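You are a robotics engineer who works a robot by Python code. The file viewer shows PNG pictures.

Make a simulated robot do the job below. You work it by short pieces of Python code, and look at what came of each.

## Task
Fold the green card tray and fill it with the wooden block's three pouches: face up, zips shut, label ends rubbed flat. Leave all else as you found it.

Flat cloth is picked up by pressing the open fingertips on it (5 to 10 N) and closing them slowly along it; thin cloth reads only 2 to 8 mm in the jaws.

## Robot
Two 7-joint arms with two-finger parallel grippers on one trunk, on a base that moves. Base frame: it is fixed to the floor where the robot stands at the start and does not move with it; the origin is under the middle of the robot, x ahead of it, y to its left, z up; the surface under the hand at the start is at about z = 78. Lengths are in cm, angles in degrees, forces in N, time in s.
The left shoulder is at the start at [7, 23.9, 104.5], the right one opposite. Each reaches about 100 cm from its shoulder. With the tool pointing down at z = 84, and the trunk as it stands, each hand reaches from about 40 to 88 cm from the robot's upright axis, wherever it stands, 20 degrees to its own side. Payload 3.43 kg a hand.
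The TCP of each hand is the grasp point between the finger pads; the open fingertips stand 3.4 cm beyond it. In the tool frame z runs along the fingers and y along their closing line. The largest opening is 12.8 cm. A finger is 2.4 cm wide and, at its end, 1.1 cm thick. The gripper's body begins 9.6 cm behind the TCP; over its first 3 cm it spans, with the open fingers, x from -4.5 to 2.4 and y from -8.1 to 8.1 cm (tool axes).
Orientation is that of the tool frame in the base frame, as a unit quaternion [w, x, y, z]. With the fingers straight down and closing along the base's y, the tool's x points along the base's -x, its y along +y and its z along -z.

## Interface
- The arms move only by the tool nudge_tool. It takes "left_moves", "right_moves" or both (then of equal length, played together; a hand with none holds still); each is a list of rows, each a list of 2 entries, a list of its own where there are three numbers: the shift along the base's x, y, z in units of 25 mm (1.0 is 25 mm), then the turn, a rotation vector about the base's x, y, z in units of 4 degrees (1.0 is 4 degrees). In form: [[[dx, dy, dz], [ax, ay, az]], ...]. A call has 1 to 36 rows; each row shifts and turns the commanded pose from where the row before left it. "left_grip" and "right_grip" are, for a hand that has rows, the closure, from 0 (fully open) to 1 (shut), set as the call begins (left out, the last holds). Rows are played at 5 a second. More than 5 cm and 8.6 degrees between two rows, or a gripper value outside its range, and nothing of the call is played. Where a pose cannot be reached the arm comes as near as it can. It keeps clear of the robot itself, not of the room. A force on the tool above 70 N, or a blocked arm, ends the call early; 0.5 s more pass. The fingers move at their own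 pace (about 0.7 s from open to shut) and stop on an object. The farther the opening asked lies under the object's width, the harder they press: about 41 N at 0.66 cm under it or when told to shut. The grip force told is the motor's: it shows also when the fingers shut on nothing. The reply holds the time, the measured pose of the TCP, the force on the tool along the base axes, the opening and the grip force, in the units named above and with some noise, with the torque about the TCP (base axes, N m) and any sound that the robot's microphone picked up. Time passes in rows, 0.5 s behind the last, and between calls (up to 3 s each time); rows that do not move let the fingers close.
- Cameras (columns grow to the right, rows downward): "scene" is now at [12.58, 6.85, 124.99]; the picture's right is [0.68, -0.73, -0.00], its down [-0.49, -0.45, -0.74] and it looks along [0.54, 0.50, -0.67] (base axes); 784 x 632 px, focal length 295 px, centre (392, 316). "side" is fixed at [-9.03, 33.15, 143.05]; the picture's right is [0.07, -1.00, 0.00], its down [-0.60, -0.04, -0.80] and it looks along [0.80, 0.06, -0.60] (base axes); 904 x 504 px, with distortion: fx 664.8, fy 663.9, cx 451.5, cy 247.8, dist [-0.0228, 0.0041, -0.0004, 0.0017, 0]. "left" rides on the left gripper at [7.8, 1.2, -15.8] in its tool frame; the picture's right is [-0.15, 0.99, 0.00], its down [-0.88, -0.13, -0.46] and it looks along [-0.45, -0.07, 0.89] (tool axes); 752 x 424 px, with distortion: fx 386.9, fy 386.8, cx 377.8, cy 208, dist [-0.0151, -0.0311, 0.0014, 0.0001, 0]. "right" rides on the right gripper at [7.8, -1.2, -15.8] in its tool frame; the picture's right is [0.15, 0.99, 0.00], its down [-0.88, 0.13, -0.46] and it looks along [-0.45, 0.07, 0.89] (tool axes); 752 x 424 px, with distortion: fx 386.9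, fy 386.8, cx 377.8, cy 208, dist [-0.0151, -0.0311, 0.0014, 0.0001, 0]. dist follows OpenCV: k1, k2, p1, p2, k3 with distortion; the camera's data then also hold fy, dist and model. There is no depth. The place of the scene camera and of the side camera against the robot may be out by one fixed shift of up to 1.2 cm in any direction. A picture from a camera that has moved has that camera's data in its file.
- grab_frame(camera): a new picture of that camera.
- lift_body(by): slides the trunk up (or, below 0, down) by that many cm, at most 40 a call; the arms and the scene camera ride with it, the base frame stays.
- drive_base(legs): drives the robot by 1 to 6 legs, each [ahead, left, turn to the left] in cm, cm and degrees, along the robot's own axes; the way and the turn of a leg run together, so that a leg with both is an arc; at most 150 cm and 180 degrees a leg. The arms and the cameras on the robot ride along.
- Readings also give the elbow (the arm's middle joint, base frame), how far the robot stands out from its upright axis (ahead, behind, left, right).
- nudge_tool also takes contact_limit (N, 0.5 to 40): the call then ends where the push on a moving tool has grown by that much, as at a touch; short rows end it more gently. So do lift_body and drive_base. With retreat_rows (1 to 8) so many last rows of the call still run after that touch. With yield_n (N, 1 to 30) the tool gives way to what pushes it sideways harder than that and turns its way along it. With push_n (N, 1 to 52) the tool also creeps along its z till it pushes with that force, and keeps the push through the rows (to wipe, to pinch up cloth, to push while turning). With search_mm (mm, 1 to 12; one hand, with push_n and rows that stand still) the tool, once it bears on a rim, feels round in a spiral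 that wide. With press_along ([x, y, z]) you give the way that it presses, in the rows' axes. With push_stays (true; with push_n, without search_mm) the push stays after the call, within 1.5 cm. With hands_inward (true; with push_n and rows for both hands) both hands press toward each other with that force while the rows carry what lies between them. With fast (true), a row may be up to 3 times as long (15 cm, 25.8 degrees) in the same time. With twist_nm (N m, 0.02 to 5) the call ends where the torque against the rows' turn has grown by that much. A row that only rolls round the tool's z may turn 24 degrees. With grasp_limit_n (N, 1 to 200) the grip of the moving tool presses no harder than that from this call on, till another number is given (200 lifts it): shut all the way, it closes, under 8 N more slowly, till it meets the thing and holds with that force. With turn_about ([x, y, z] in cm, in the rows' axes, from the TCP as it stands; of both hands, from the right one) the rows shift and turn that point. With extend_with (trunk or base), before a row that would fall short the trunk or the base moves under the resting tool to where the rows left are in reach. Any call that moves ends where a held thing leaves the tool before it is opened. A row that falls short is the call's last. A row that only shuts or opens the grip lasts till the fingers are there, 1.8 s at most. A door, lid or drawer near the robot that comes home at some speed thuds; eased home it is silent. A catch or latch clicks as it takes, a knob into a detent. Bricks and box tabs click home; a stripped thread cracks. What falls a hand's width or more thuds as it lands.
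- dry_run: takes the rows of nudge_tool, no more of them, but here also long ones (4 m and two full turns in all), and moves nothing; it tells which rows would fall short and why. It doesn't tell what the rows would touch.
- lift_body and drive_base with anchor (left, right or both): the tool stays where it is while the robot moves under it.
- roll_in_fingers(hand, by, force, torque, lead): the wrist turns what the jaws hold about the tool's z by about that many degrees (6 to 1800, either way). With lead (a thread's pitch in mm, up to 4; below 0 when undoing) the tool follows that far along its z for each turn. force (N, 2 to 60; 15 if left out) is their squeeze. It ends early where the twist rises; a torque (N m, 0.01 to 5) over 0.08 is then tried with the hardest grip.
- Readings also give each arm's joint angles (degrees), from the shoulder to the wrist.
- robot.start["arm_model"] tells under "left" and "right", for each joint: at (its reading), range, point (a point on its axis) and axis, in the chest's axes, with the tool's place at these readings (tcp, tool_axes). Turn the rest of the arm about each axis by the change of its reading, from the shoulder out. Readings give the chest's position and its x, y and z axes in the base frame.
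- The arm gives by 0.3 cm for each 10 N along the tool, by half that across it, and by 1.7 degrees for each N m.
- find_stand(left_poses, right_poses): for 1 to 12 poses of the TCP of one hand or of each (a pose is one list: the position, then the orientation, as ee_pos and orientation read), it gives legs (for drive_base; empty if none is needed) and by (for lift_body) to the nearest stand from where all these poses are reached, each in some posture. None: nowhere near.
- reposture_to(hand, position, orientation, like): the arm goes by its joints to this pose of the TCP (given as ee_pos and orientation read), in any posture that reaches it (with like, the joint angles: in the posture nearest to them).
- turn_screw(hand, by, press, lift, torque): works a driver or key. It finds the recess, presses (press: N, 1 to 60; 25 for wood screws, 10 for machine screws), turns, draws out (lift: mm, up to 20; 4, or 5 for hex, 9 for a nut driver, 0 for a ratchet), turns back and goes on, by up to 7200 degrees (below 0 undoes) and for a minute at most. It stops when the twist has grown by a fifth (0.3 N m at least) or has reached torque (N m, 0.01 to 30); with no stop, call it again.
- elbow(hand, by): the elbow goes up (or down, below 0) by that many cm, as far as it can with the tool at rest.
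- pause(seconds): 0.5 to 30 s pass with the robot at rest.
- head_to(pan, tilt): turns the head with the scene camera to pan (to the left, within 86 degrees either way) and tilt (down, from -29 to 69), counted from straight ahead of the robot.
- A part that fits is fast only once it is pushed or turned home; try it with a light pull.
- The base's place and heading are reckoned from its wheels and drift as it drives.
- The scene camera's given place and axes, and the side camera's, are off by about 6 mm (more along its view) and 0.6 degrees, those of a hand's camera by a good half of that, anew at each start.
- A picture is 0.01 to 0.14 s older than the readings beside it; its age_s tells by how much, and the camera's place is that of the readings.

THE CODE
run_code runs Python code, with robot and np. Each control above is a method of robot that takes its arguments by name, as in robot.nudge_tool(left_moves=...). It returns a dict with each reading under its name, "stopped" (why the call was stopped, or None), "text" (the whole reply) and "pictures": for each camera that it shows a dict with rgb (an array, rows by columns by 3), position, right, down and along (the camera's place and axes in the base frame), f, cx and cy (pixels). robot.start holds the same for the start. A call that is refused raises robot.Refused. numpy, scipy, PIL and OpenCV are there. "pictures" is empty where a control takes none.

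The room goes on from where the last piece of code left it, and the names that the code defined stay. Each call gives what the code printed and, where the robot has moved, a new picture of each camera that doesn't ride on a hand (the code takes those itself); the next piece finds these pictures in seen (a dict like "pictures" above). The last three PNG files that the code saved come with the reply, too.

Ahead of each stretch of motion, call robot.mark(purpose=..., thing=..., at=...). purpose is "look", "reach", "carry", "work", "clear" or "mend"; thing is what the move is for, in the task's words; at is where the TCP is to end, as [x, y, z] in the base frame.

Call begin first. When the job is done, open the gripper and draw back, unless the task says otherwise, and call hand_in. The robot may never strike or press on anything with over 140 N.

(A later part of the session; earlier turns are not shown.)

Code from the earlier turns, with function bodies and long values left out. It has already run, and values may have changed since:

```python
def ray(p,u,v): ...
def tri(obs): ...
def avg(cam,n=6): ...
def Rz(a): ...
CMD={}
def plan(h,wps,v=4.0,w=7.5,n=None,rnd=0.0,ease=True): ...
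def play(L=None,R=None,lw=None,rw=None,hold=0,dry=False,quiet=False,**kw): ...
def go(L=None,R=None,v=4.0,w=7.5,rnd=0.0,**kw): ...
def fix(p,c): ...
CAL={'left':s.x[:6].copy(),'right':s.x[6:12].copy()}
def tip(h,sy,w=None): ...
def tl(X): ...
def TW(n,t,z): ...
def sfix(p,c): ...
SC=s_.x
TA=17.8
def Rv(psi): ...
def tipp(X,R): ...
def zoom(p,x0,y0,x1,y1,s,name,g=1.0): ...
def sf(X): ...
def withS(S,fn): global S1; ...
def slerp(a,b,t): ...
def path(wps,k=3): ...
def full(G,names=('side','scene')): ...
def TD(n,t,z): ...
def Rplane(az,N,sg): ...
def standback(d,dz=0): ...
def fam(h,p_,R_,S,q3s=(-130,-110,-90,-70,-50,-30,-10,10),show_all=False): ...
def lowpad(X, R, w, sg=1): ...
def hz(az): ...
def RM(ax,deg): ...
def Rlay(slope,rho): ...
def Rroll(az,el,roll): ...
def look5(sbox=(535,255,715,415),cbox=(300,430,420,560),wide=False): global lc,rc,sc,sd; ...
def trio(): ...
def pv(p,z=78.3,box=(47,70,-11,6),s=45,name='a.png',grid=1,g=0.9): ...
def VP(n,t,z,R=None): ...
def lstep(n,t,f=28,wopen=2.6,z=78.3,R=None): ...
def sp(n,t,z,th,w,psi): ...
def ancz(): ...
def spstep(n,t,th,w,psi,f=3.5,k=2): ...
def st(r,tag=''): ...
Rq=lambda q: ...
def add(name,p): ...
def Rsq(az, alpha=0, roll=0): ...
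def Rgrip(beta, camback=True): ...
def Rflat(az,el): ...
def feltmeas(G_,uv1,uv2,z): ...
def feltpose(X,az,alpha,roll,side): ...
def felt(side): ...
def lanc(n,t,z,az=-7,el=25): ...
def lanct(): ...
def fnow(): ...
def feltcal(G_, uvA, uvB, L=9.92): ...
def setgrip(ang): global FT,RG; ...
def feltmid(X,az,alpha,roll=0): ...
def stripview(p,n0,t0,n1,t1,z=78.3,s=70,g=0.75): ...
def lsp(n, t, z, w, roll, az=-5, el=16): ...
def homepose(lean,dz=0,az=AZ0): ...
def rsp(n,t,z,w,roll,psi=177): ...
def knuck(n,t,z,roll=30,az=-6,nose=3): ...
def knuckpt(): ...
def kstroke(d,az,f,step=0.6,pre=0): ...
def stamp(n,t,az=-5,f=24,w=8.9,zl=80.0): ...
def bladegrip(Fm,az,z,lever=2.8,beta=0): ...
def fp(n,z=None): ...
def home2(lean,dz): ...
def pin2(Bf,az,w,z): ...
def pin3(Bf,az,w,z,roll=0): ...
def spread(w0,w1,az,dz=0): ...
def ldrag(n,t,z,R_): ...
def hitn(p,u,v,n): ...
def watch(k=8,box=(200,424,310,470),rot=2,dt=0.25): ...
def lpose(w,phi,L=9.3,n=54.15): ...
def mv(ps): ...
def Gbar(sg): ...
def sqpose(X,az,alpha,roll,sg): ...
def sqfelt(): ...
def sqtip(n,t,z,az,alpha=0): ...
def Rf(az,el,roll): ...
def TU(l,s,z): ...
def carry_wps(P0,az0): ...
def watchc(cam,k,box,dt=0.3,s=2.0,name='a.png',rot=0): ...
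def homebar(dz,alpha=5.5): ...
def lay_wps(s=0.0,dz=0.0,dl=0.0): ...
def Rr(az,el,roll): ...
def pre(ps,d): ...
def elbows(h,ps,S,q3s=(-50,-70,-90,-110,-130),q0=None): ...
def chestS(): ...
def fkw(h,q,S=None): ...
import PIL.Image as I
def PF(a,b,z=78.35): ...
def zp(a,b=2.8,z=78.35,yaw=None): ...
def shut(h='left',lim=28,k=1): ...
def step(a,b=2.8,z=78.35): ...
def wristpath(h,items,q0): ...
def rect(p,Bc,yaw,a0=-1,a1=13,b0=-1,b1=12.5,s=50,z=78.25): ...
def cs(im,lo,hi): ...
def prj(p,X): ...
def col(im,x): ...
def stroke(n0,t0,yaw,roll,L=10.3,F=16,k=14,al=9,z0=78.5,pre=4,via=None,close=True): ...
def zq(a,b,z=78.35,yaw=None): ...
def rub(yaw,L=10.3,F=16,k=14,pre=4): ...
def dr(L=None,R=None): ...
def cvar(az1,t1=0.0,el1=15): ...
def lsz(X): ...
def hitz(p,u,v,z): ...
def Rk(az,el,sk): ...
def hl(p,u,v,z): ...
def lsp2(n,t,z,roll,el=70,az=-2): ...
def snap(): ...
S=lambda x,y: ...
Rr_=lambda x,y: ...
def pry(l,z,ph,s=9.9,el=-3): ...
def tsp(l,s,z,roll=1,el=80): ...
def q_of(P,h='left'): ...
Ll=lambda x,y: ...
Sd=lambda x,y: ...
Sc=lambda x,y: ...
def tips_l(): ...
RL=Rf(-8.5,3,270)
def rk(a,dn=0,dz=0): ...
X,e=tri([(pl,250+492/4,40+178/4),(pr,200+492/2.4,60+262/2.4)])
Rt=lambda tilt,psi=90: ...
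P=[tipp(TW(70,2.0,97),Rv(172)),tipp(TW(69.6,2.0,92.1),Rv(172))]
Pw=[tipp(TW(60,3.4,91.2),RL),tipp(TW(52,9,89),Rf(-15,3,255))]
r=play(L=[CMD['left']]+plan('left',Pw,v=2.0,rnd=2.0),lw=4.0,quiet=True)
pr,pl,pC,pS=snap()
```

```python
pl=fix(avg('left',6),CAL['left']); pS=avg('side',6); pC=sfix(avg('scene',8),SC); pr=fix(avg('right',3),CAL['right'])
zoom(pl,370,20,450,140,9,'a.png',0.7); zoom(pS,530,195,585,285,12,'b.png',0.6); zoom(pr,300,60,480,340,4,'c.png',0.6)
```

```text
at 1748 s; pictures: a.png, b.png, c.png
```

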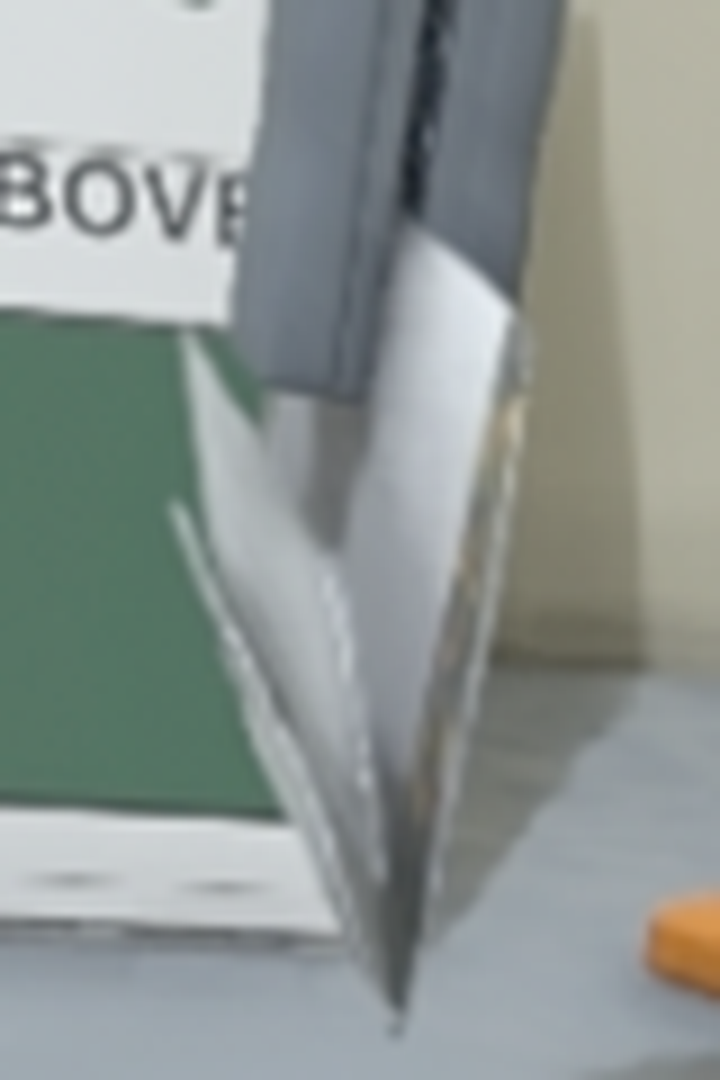

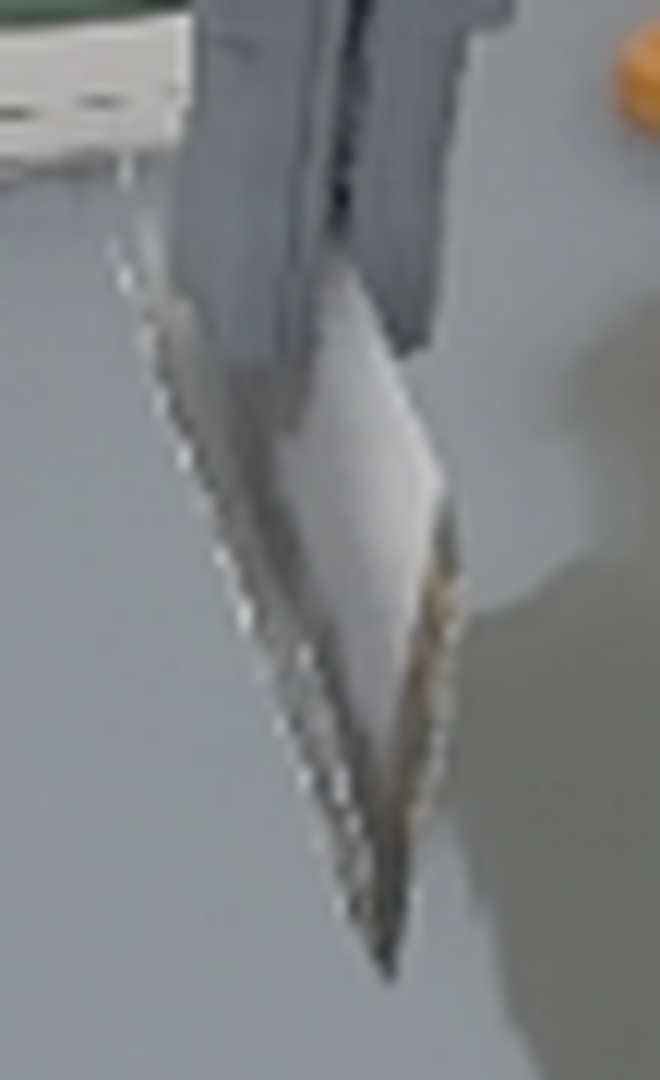

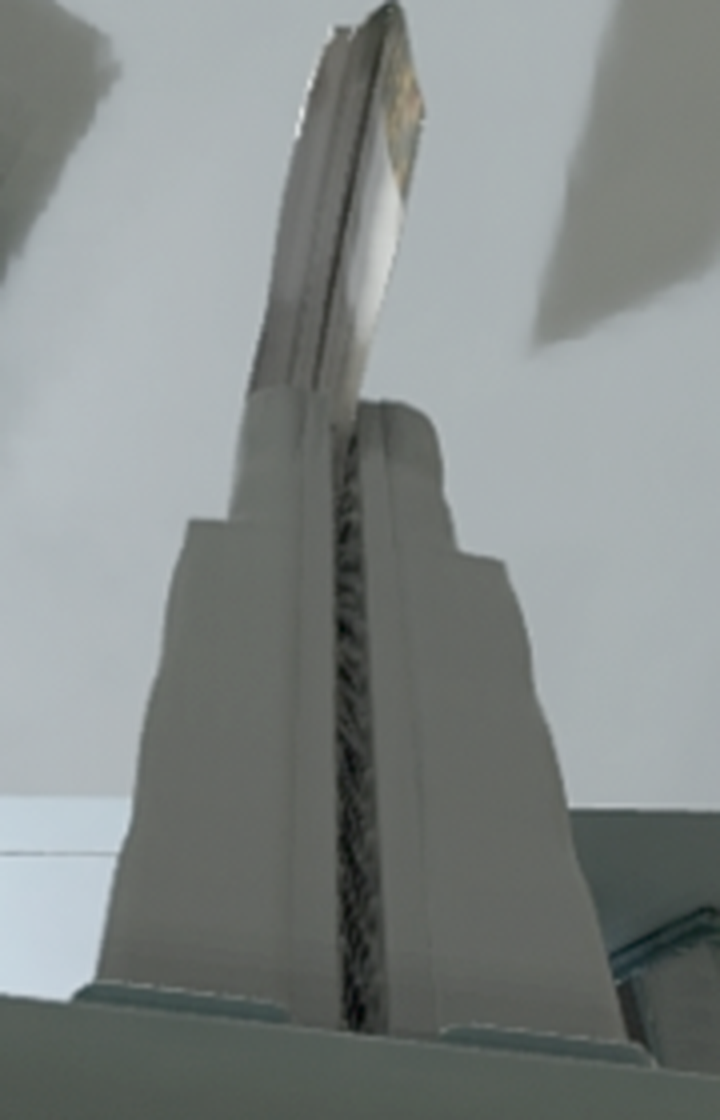

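```python
Ll=lambda x,y:(370+x/9,20+y/9); Rr_=lambda x,y:(300+x/4,60+y/4)
for nm,o in [('zip near',[(pl,*Ll(330,560)),(pr,*Rr_(333,28))]),('top near',[(pl,*Ll(520,320)),(pr,*Rr_(424,118))]),('bottom near',[(pl,*Ll(398,1025)),(pr,*Rr_(392,3))]),('zip far',[(pl,*Ll(188,330)),(pS,530+125/12,195+160/12)])]:
    X,e=tri(o); print(nm,tl(X).round(1),e)
print(tl(tip('right',0)))
```

```text
zip near [74.9  1.3 89.3] [0.9, 0.9]
top near [74.1 -0.  92.2] [1.14, 1.14]
bottom near [74.5 -0.1 83.7] [1.22, 1.22]
zip far [72.7  3.6 92.1] [0.51, 0.51]
[69.75  2.06 91.93]
at 1748 s; pictures: none, as the robot has not moved
```

```python
Sd=lambda x,y:(530+x/12,195+y/12)
for nm,o in [('zip far',[(pl,*Ll(188,330)),(pr,*Rr_(300,135))]),('zip far',[(pl,*Ll(188,330)),(pr,*Rr_(333,28))]),('bottom far',[(pl,*Ll(175,500)),(pr,*Rr_(333,28))]),('bottom far',[(pl,*Ll(175,500)),(pr,*Rr_(392,3))]),
  ('zip near',[(pl,*Ll(330,560)),(pS,*Sd(303,645))]),('top near',[(pl,*Ll(520,320)),(pS,*Sd(447,485))]),('bottom near',[(pl,*Ll(398,1025)),(pS,*Sd(388,980))])]:
    X,e=tri(o); print(nm,tl(X).round(1),e)
for nm,px in [('zip near',(330,560)),('top near',(520,320)),('bottom near',(398,1025)),('zip side mid',(385,870))]:
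    o,d=ray(pl,*Ll(*px)); k=(63.5-tl(o)[0])/tl(d)[0]; print(nm,tl(o+k*d).round(2))
for nm,px in [('zip far',(188,330)),('second far',(175,500))]:
    o,d=ray(pl,*Ll(*px)); k=(75.4-tl(o)[0])/tl(d)[0]; print(nm,tl(o+k*d).round(2))
```

```text
zip far [74.3  2.6 91.9] [0.05, 0.05]
zip far [75.5  2.2 91.7] [0.05, 0.05]
bottom far [75.3  2.1 89.8] [0.05, 0.05]
bottom far [75.7  1.7 89.7] [0.37, 0.37]
zip near [63.9  4.8 91.7] [0.46, 0.46]
top near [63.5  3.6 93.9] [0.44, 0.44]
bottom near [62.5  4.1 88. ] [0.44, 0.44]
zip near [63.5   4.51 91.81]
top near [63.5   3.14 93.87]
bottom near [63.5   3.17 87.66]
zip side mid [63.5   3.54 89.12]
zip far [75.4   2.26 91.71]
second far [75.4   2.16 89.79]
at 1748 s; pictures: none, as the robot has not moved
```

```python
RW=Rf(-15,25,270); yv=RW[:,1]
print(tl(yv).round(2))
def wd(n,t,z,w=3.6,R=RW): return tipp(TW(n,t,z)-R[:,1]*w/2,R)   # inner face of the wedge finger at (n,t,z)
P=[wd(60.5,6,94),wd(65.8,4.2,93.9),wd(66,3.45,93.6)]
print(dr(L=P+[wd(66,3.5,91)]))
robot.mark(purpose='mend',thing='Gayo pouch',at=list(wd(66,3.5,91)[0]))
r=go(L=P,v=1.8,rnd=1.0,lw=3.6,quiet=True); st(r); print(tl(tip('left',1)),tl(tip('left',-1)))
pl=fix(avg('left',2),CAL['left']); zoom(pl,300,70,500,290,4.5,'a.png',0.7)
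```

```text
[-0.26 -0.97 -0.  ]
every row is in reach
 1751.0 L w 3.55 g 0.0 F [-0.25 -0.13 -0.6 ] | R F [ 1.33 -0.43 -0.5 ] T [ 0.   -0.02  0.03] [69.8   2.11 91.93] [69.77  1.93 91.93] None
[65.92  3.47 93.76] [66.83  6.9  93.75]
at 1751 s; pictures: scene, side, a.png
```

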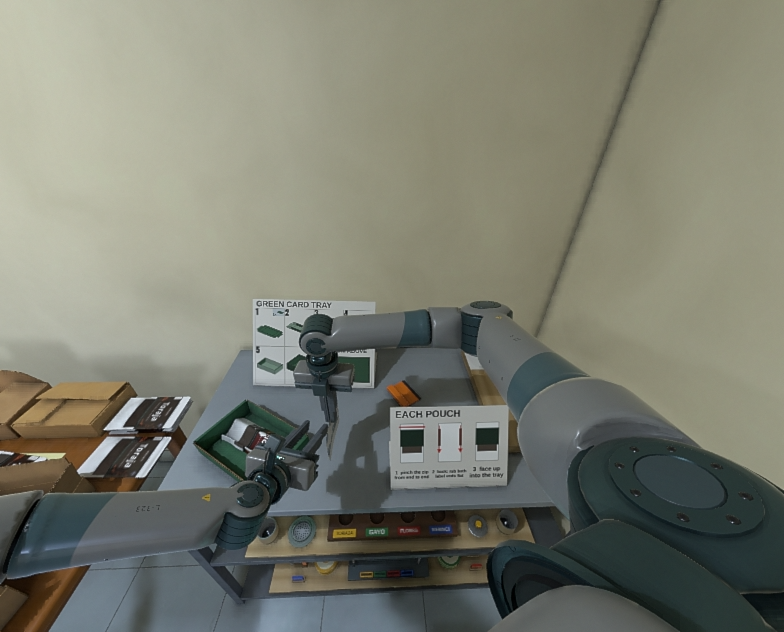

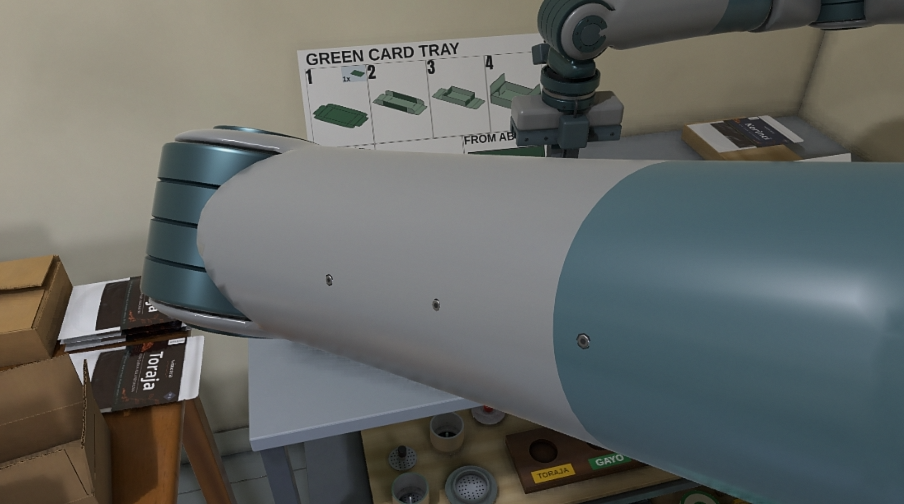

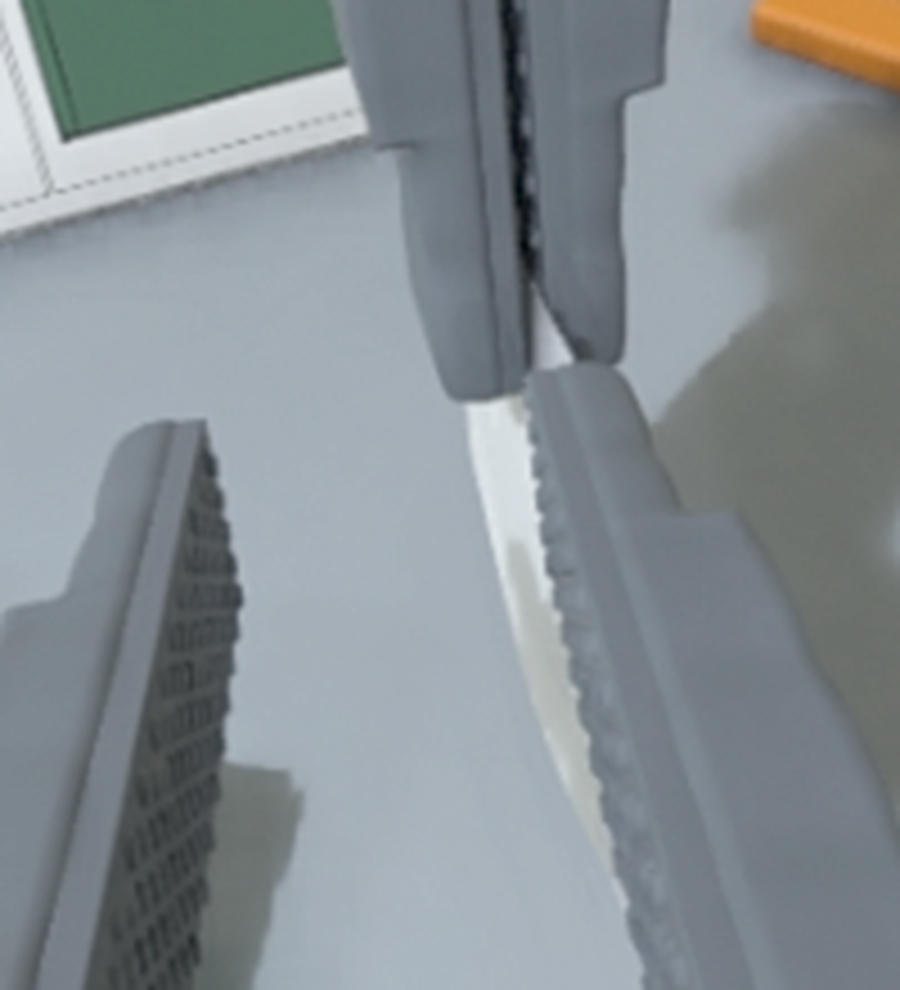

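```python
Ll=lambda x,y:(300+x/4.5,70+y/4.5)
p0=tl(tip('left',1))
for px in [(468,410),(485,530),(515,650),(545,735),(590,835),(612,875)]:
    for z in (91.8,):
        X=hitz(pl,*Ll(*px),z); print(px,np.round(X,2),'finger inner t',round(p0[1]+(p0[0]-X[0])*np.tan(np.radians(15)),2))
pC=sfix(avg('scene',6),SC); zoom(pC,300,400,355,470,14,'c.png',0.7)
```

```text
(468, 410) [69.05  3.38 91.8 ] finger inner t 2.63
(485, 530) [66.98  3.95 91.8 ] finger inner t 3.19
(515, 650) [65.07  4.32 91.8 ] finger inner t 3.7
(545, 735) [63.79  4.47 91.8 ] finger inner t 4.04
(590, 835) [62.37  4.53 91.8 ] finger inner t 4.42
(612, 875) [61.82  4.51 91.8 ] finger inner t 4.57
at 1751 s; pictures: c.png
```

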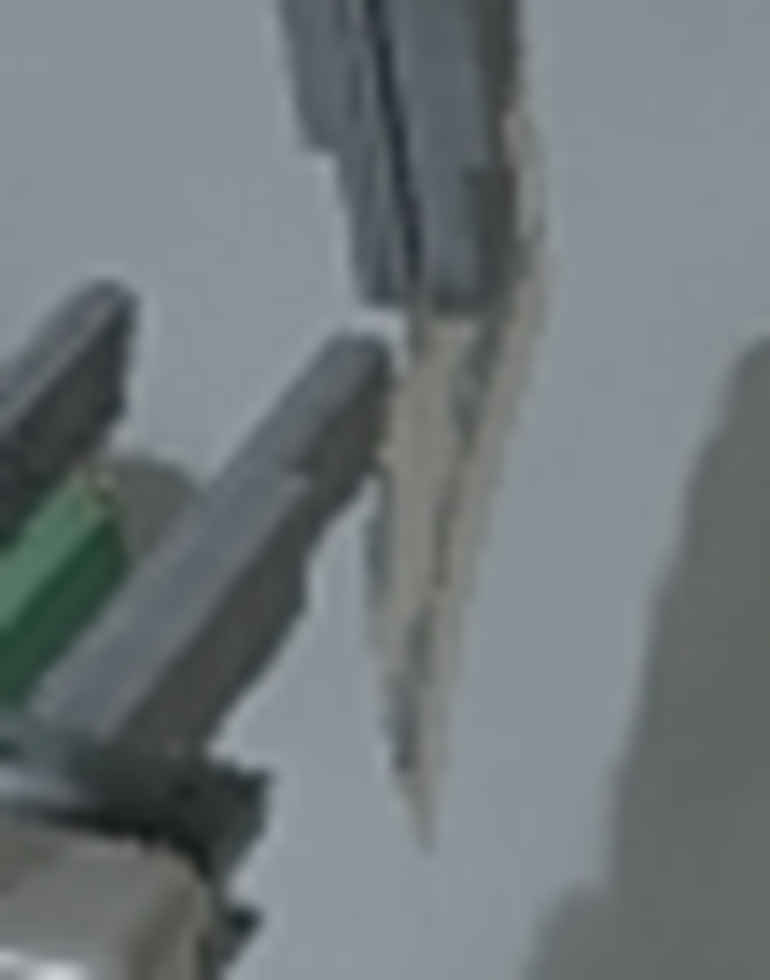

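```python
r=go(L=[wd(66,3.45,92.2),wd(66.2,4.0,90.8)],v=0.5,quiet=True,contact_limit=4); st(r); print(tl(tip('left',1)),tl(tip('left',-1)))
pl=fix(avg('left',2),CAL['left']); zoom(pl,300,70,500,290,4.5,'a.png',0.7)
pr=fix(avg('right',1),CAL['right']); zoom(pr,260,40,480,340,3.3,'b.png',0.6)
pC=sfix(avg('scene',3),SC); zoom(pC,300,400,355,470,14,'c.png',0.7)
```

```text
1752.9 L w 3.55 g 0.0 F [-0.67  0.85  0.9 ] | R F [-0.48  0.15  0.2 ] T [-0.03 -0.03 -0.02] [69.79  2.14 91.93] [69.77  1.95 91.93] None
[66.04  3.94 90.93] [66.96  7.37 90.92]
at 1755 s; pictures: scene, side, a.png, b.png, c.png
```

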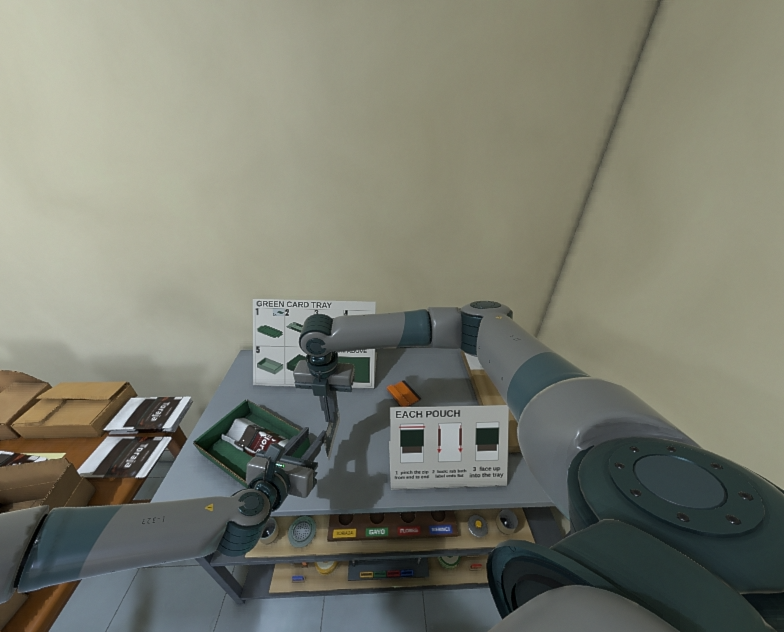

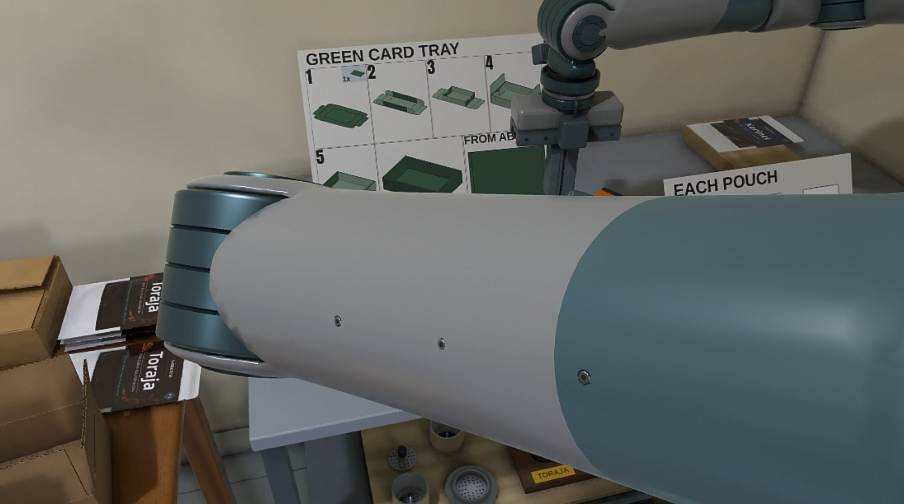

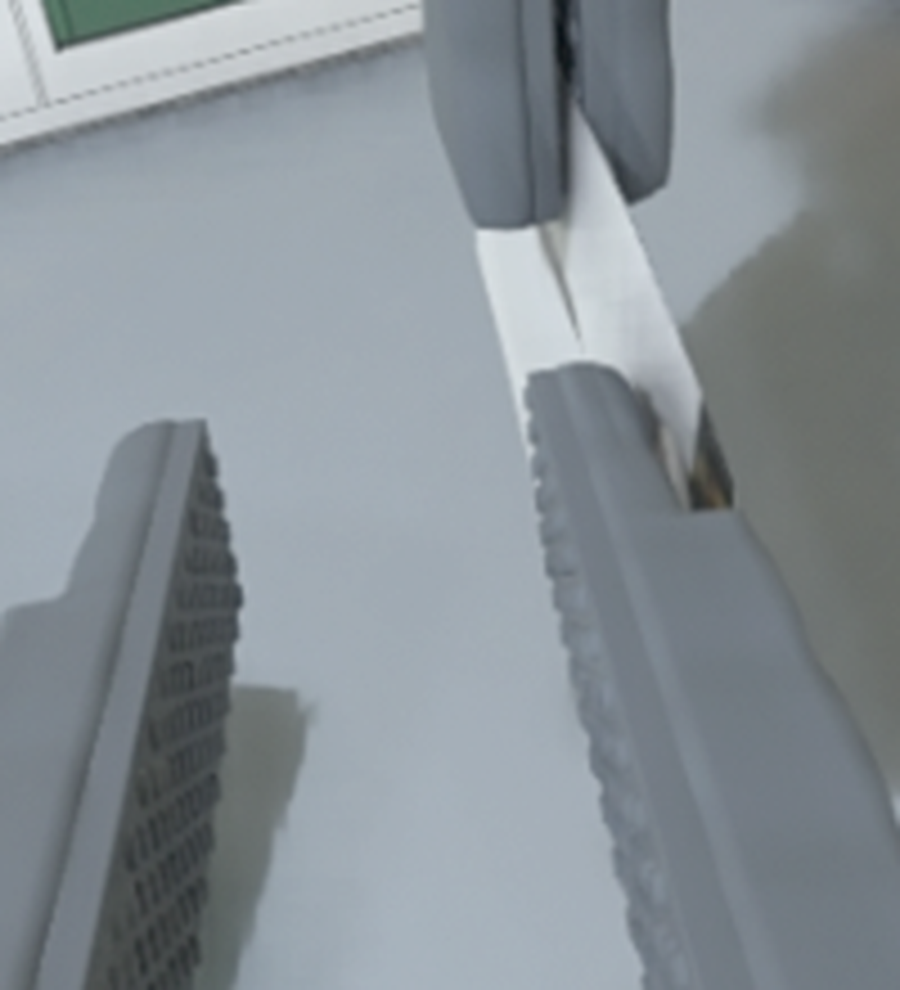

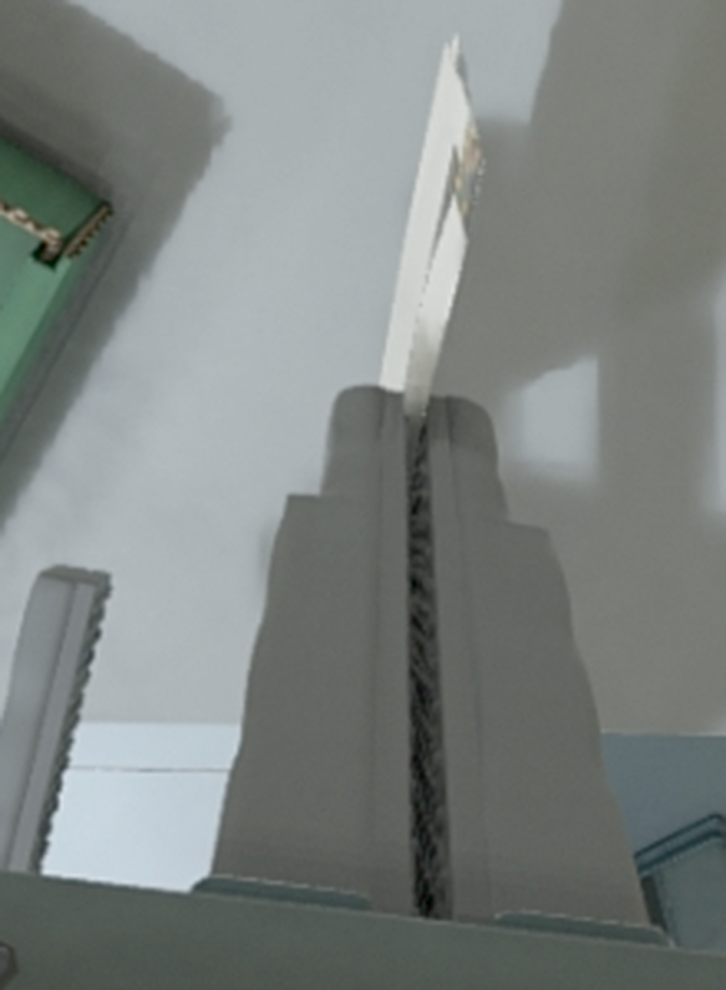

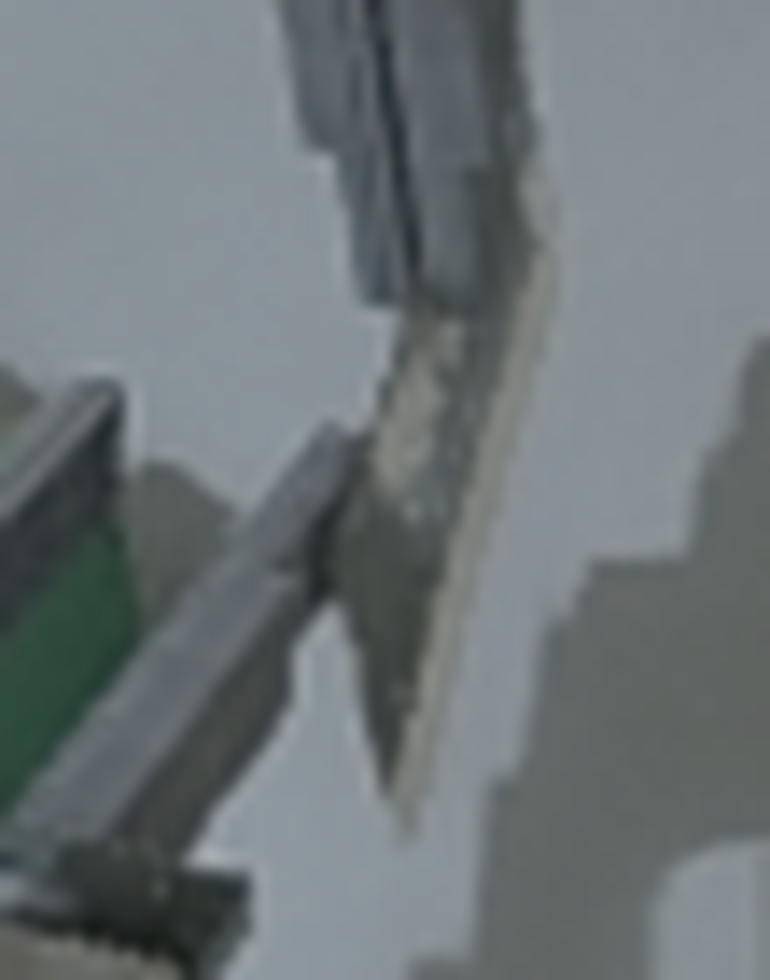

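```python
P=[wd(64.5,7.5,90.8),tipp(TW(60,13,90),Rf(-32,8,270))]
print(dr(L=P))
robot.mark(purpose='mend',thing='Gayo pouch',at=list(P[-1][0]))
r=go(L=P,v=1.8,rnd=1.5,quiet=True); st(r)
pl=fix(avg('left',3),CAL['left']); I.fromarray(pl['rgb']).save('a.png')
pr=fix(avg('right',1),CAL['right']); zoom(pr,260,40,480,340,3.3,'b.png',0.6)
pC=sfix(avg('scene',3),SC); zoom(pC,300,400,355,470,14,'c.png',0.7)
```

```text
every row is in reach
 1762.0 L w 3.55 g 0.1 F [ 0.1  -0.03 -0.8 ] | R F [-1.28  1.25 -0.3 ] T [-0.01  0.01 -0.04] [69.83  2.25 91.94] [69.8   2.06 91.94] None
at 1765 s; pictures: scene, side, a.png, b.png, c.png
```

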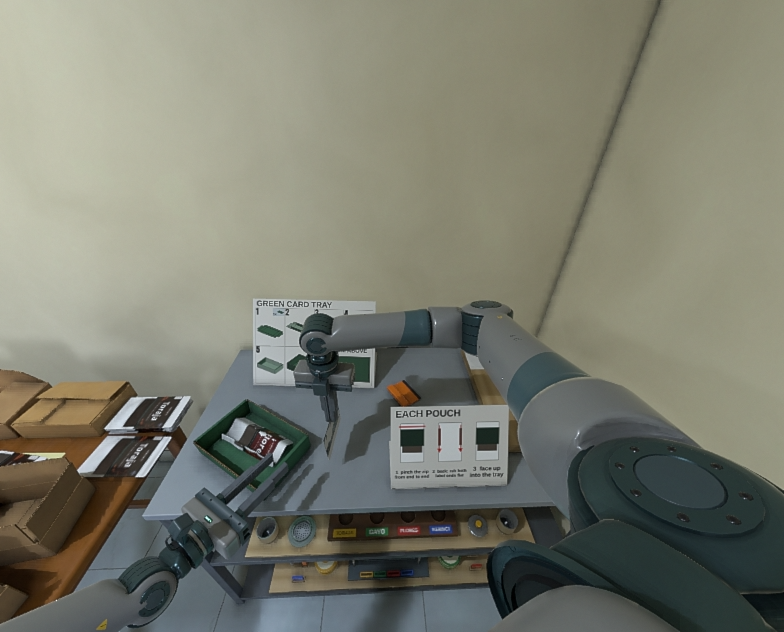

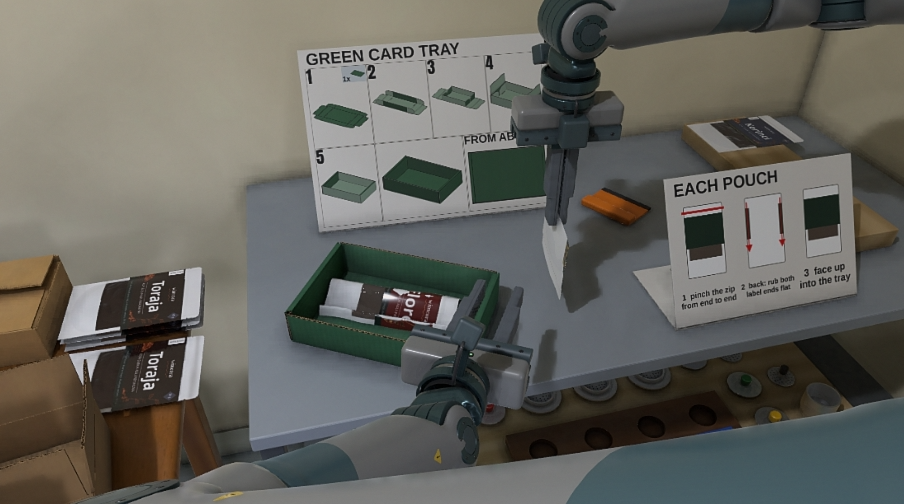

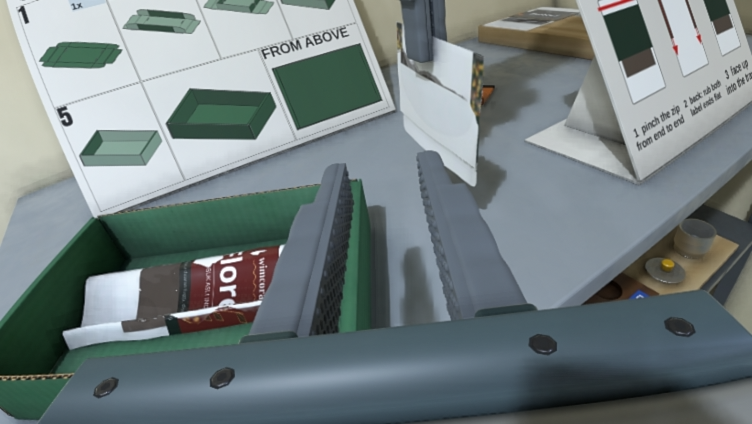

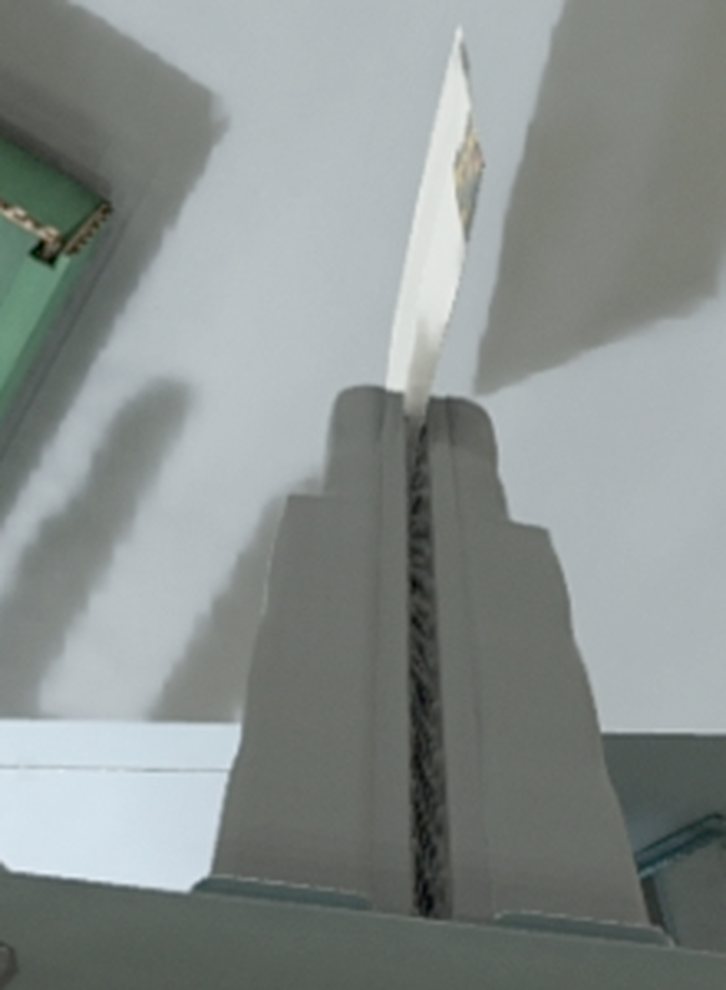

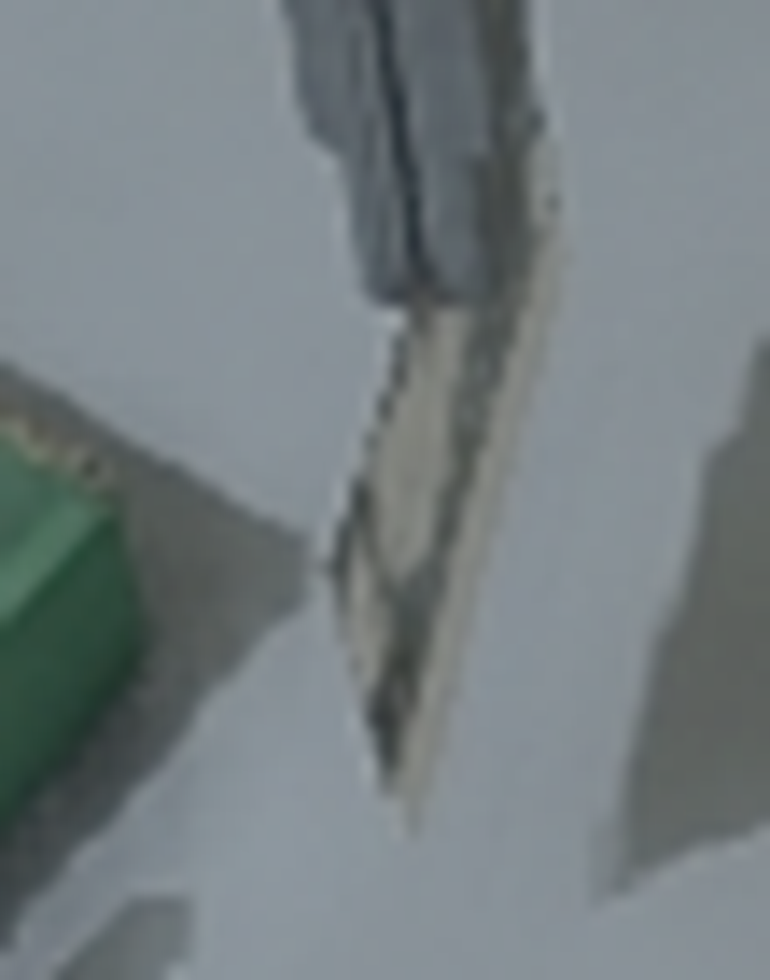

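```python
pl=fix(avg('left',4),CAL['left']); zoom(pl,380,10,510,200,6,'a.png',0.9)
pS=avg('side',5); zoom(pS,530,195,590,310,10,'b.png',0.7)
for nm,px in [('top near',(478,55)),('bottom near',(476,186))]:
    o,d=ray(pl,*px); k=(63.5-tl(o)[0])/tl(d)[0]; print(nm,tl(o+k*d).round(2))
```

```text
top near [63.5   3.05 93.23]
bottom near [63.5   3.32 83.3 ]
at 1771 s; pictures: a.png, b.png
```

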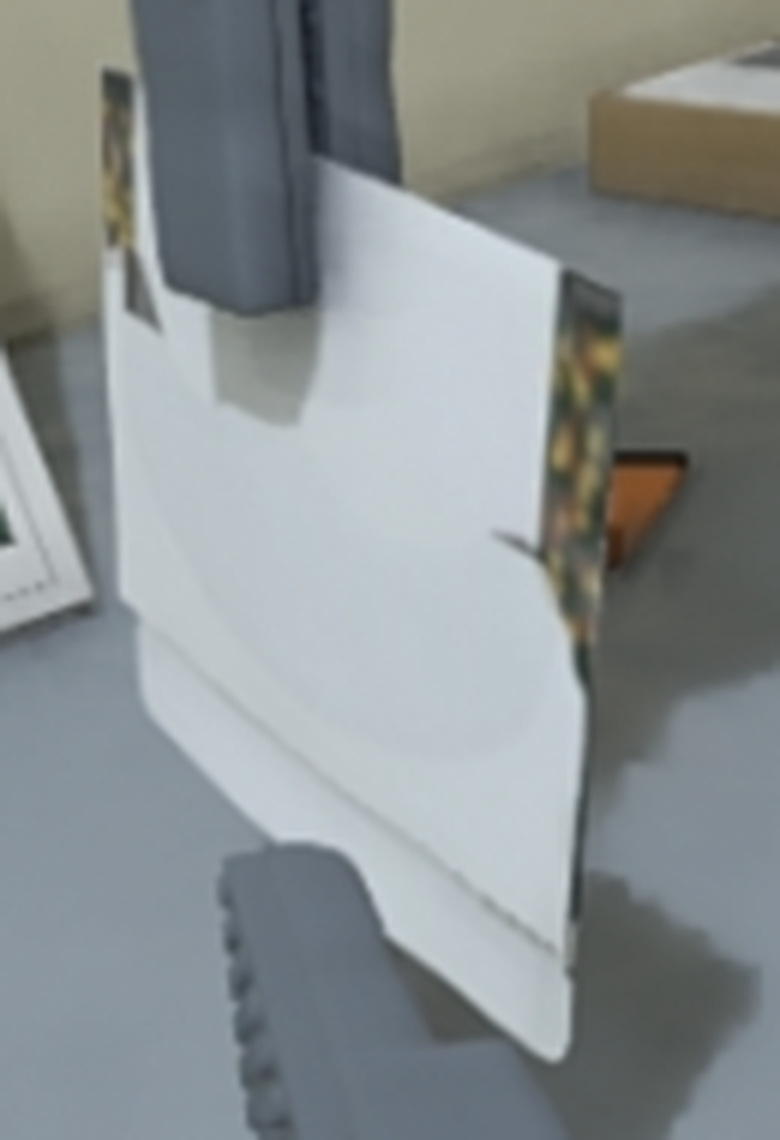

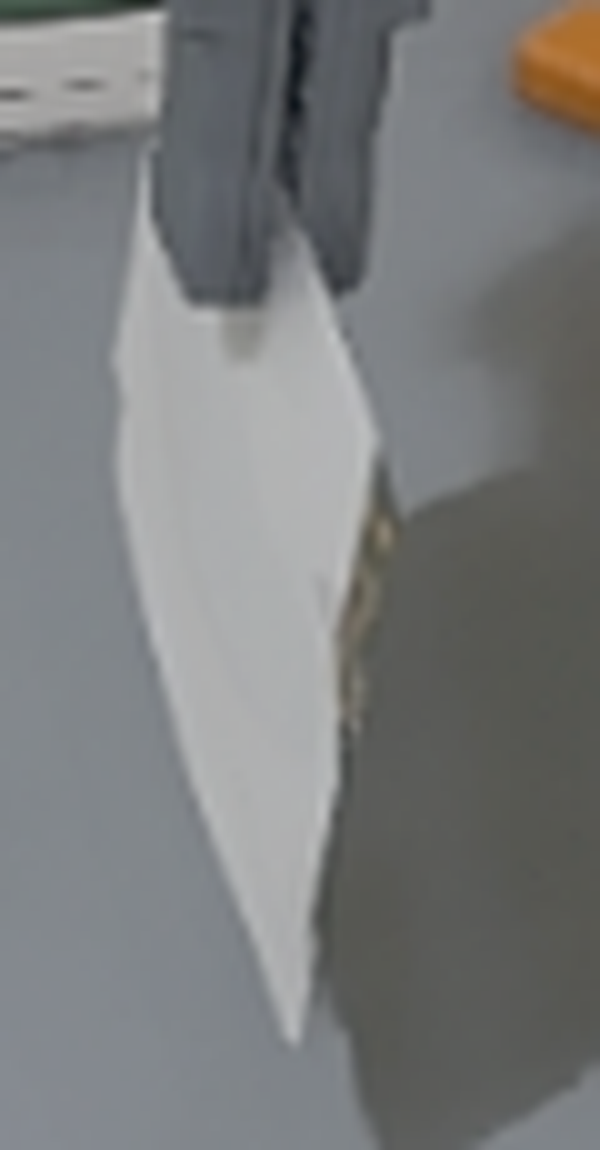

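```python
Rp_=[tipp(TW(66,0.5,90.5),Rv(125)),tipp(TW(63,0,88.5),Rv(90)),tipp(TW(63,0,86.6),Rv(90))]
Lp=[tipp(TW(52,13,89),Rf(-22,8,240)),tipp(TW(44,7,84),Rf(-6,6,190)),tipp(TW(43,4,82.5),Rf(-3,5,180))]
R2=[tipp(TW(65.5,0,86.2),Rv(90)),tipp(TW(68,0,84.9),Rv(90))]
print(dr(L=Lp,R=Rp_+R2))
robot.mark(purpose='mend',thing='Gayo pouch',at=list(R2[-1][0]))
r=go(L=Lp,R=Rp_,v=1.6,w=5.5,rnd=1.5,quiet=True); st(r)
r=go(R=R2,v=0.8,rnd=1.0,quiet=True); st(r)
pr,pl,pC,pS=snap()
I.fromarray(pl['rgb']).save('a.png'); I.fromarray(pr['rgb']).save('b.png'); zoom(pS,520,220,680,360,6,'c.png',0.7)
```

```text
every row is in reach
 1779.8 L w 3.55 g 0.2 F [-0.28 -0.86  0.3 ] | R F [0.69 0.51 0.1 ] T [-0.02 -0.04  0.01] [63.02  0.16 86.46] [62.83  0.16 86.46] None
 1781.7 L w 3.55 g 0.1 F [-0.    0.32  0.9 ] | R F [0.5  0.26 0.1 ] T [-0.01  0.03  0.02] [68.2   0.04 84.82] [68.01  0.04 84.82] None
at 1783 s; pictures: scene, side, a.png, b.png, c.png
```

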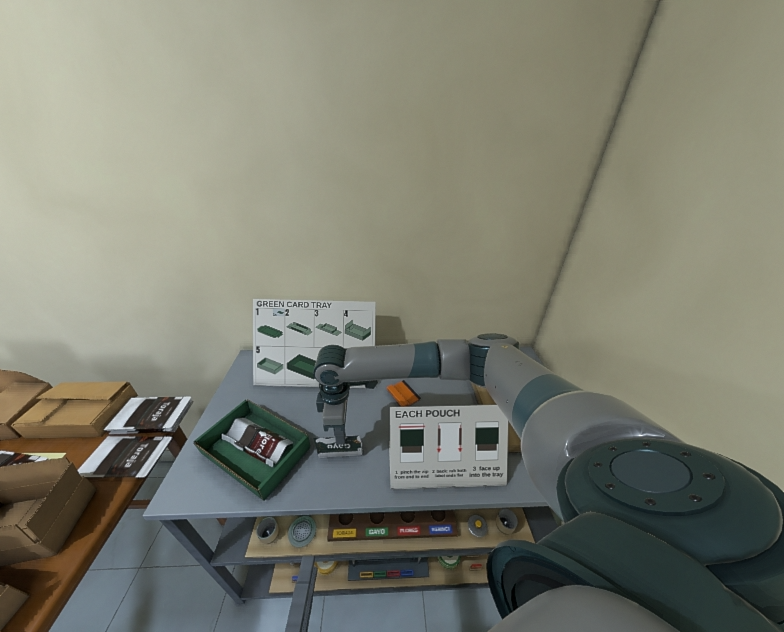

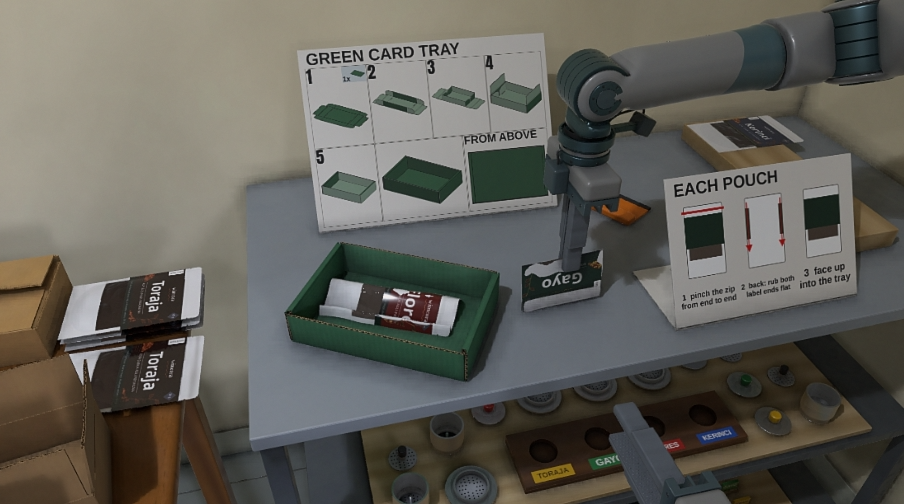

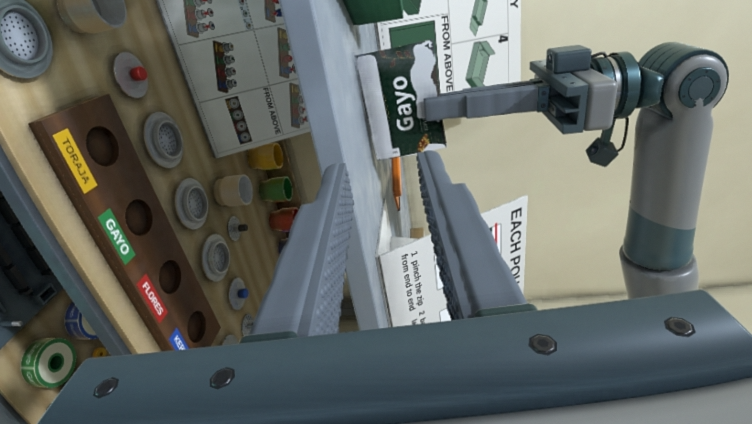

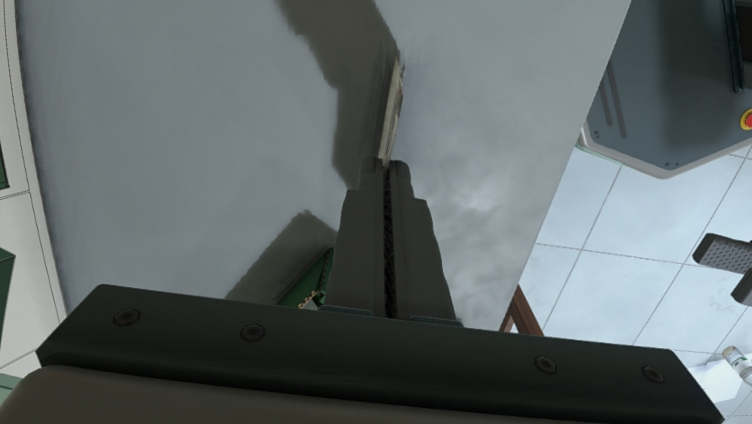

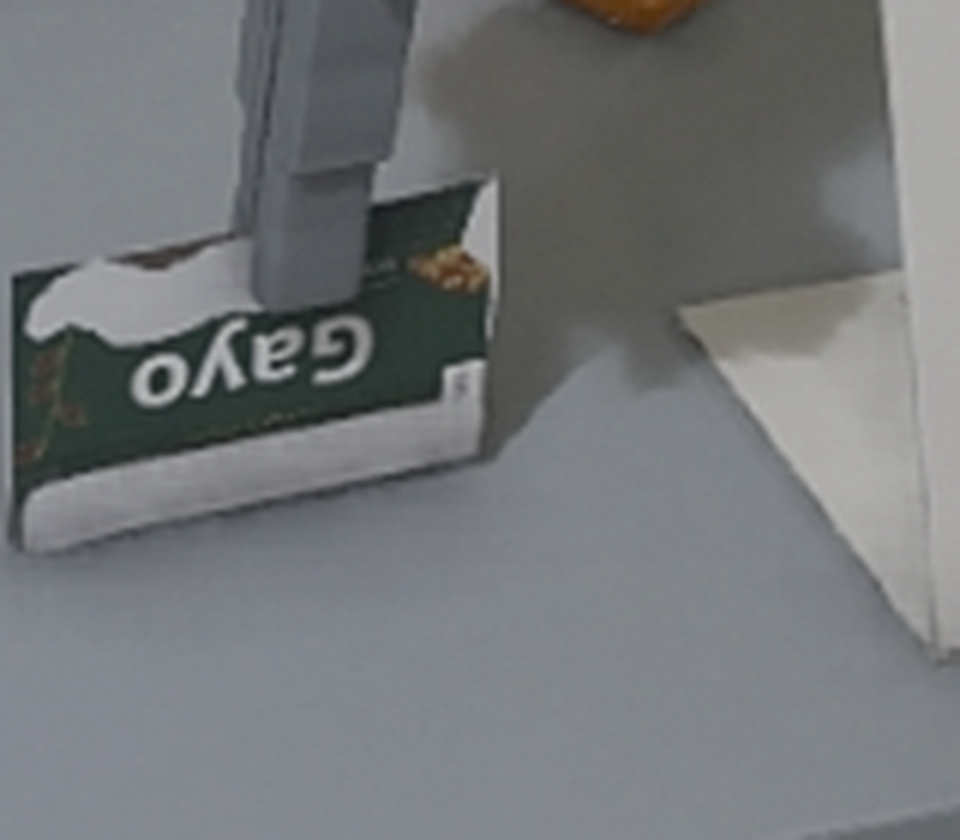

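```python
P=[tipp(TW(67,0,90),Rv(90))]
robot.mark(purpose='mend',thing='Gayo pouch',at=list(P[-1][0]))
r=go(R=P,v=1.5,quiet=True); st(r)
pr,pl,pC,pS=snap()
zoom(pl,330,20,520,200,5,'a.png',0.8); zoom(pr,320,20,480,220,5,'b.png',0.7); zoom(pS,500,200,640,330,7,'c.png',0.7)
```

```text
1784.9 L w 3.55 g 0.0 F [0.66 0.1  0.2 ] | R F [-0.33  0.95 -0.2 ] T [ 0.01 -0.04  0.02] [67.12  0.16 90.03] [66.93  0.16 90.03] None
at 1785 s; pictures: scene, side, a.png, b.png, c.png
```

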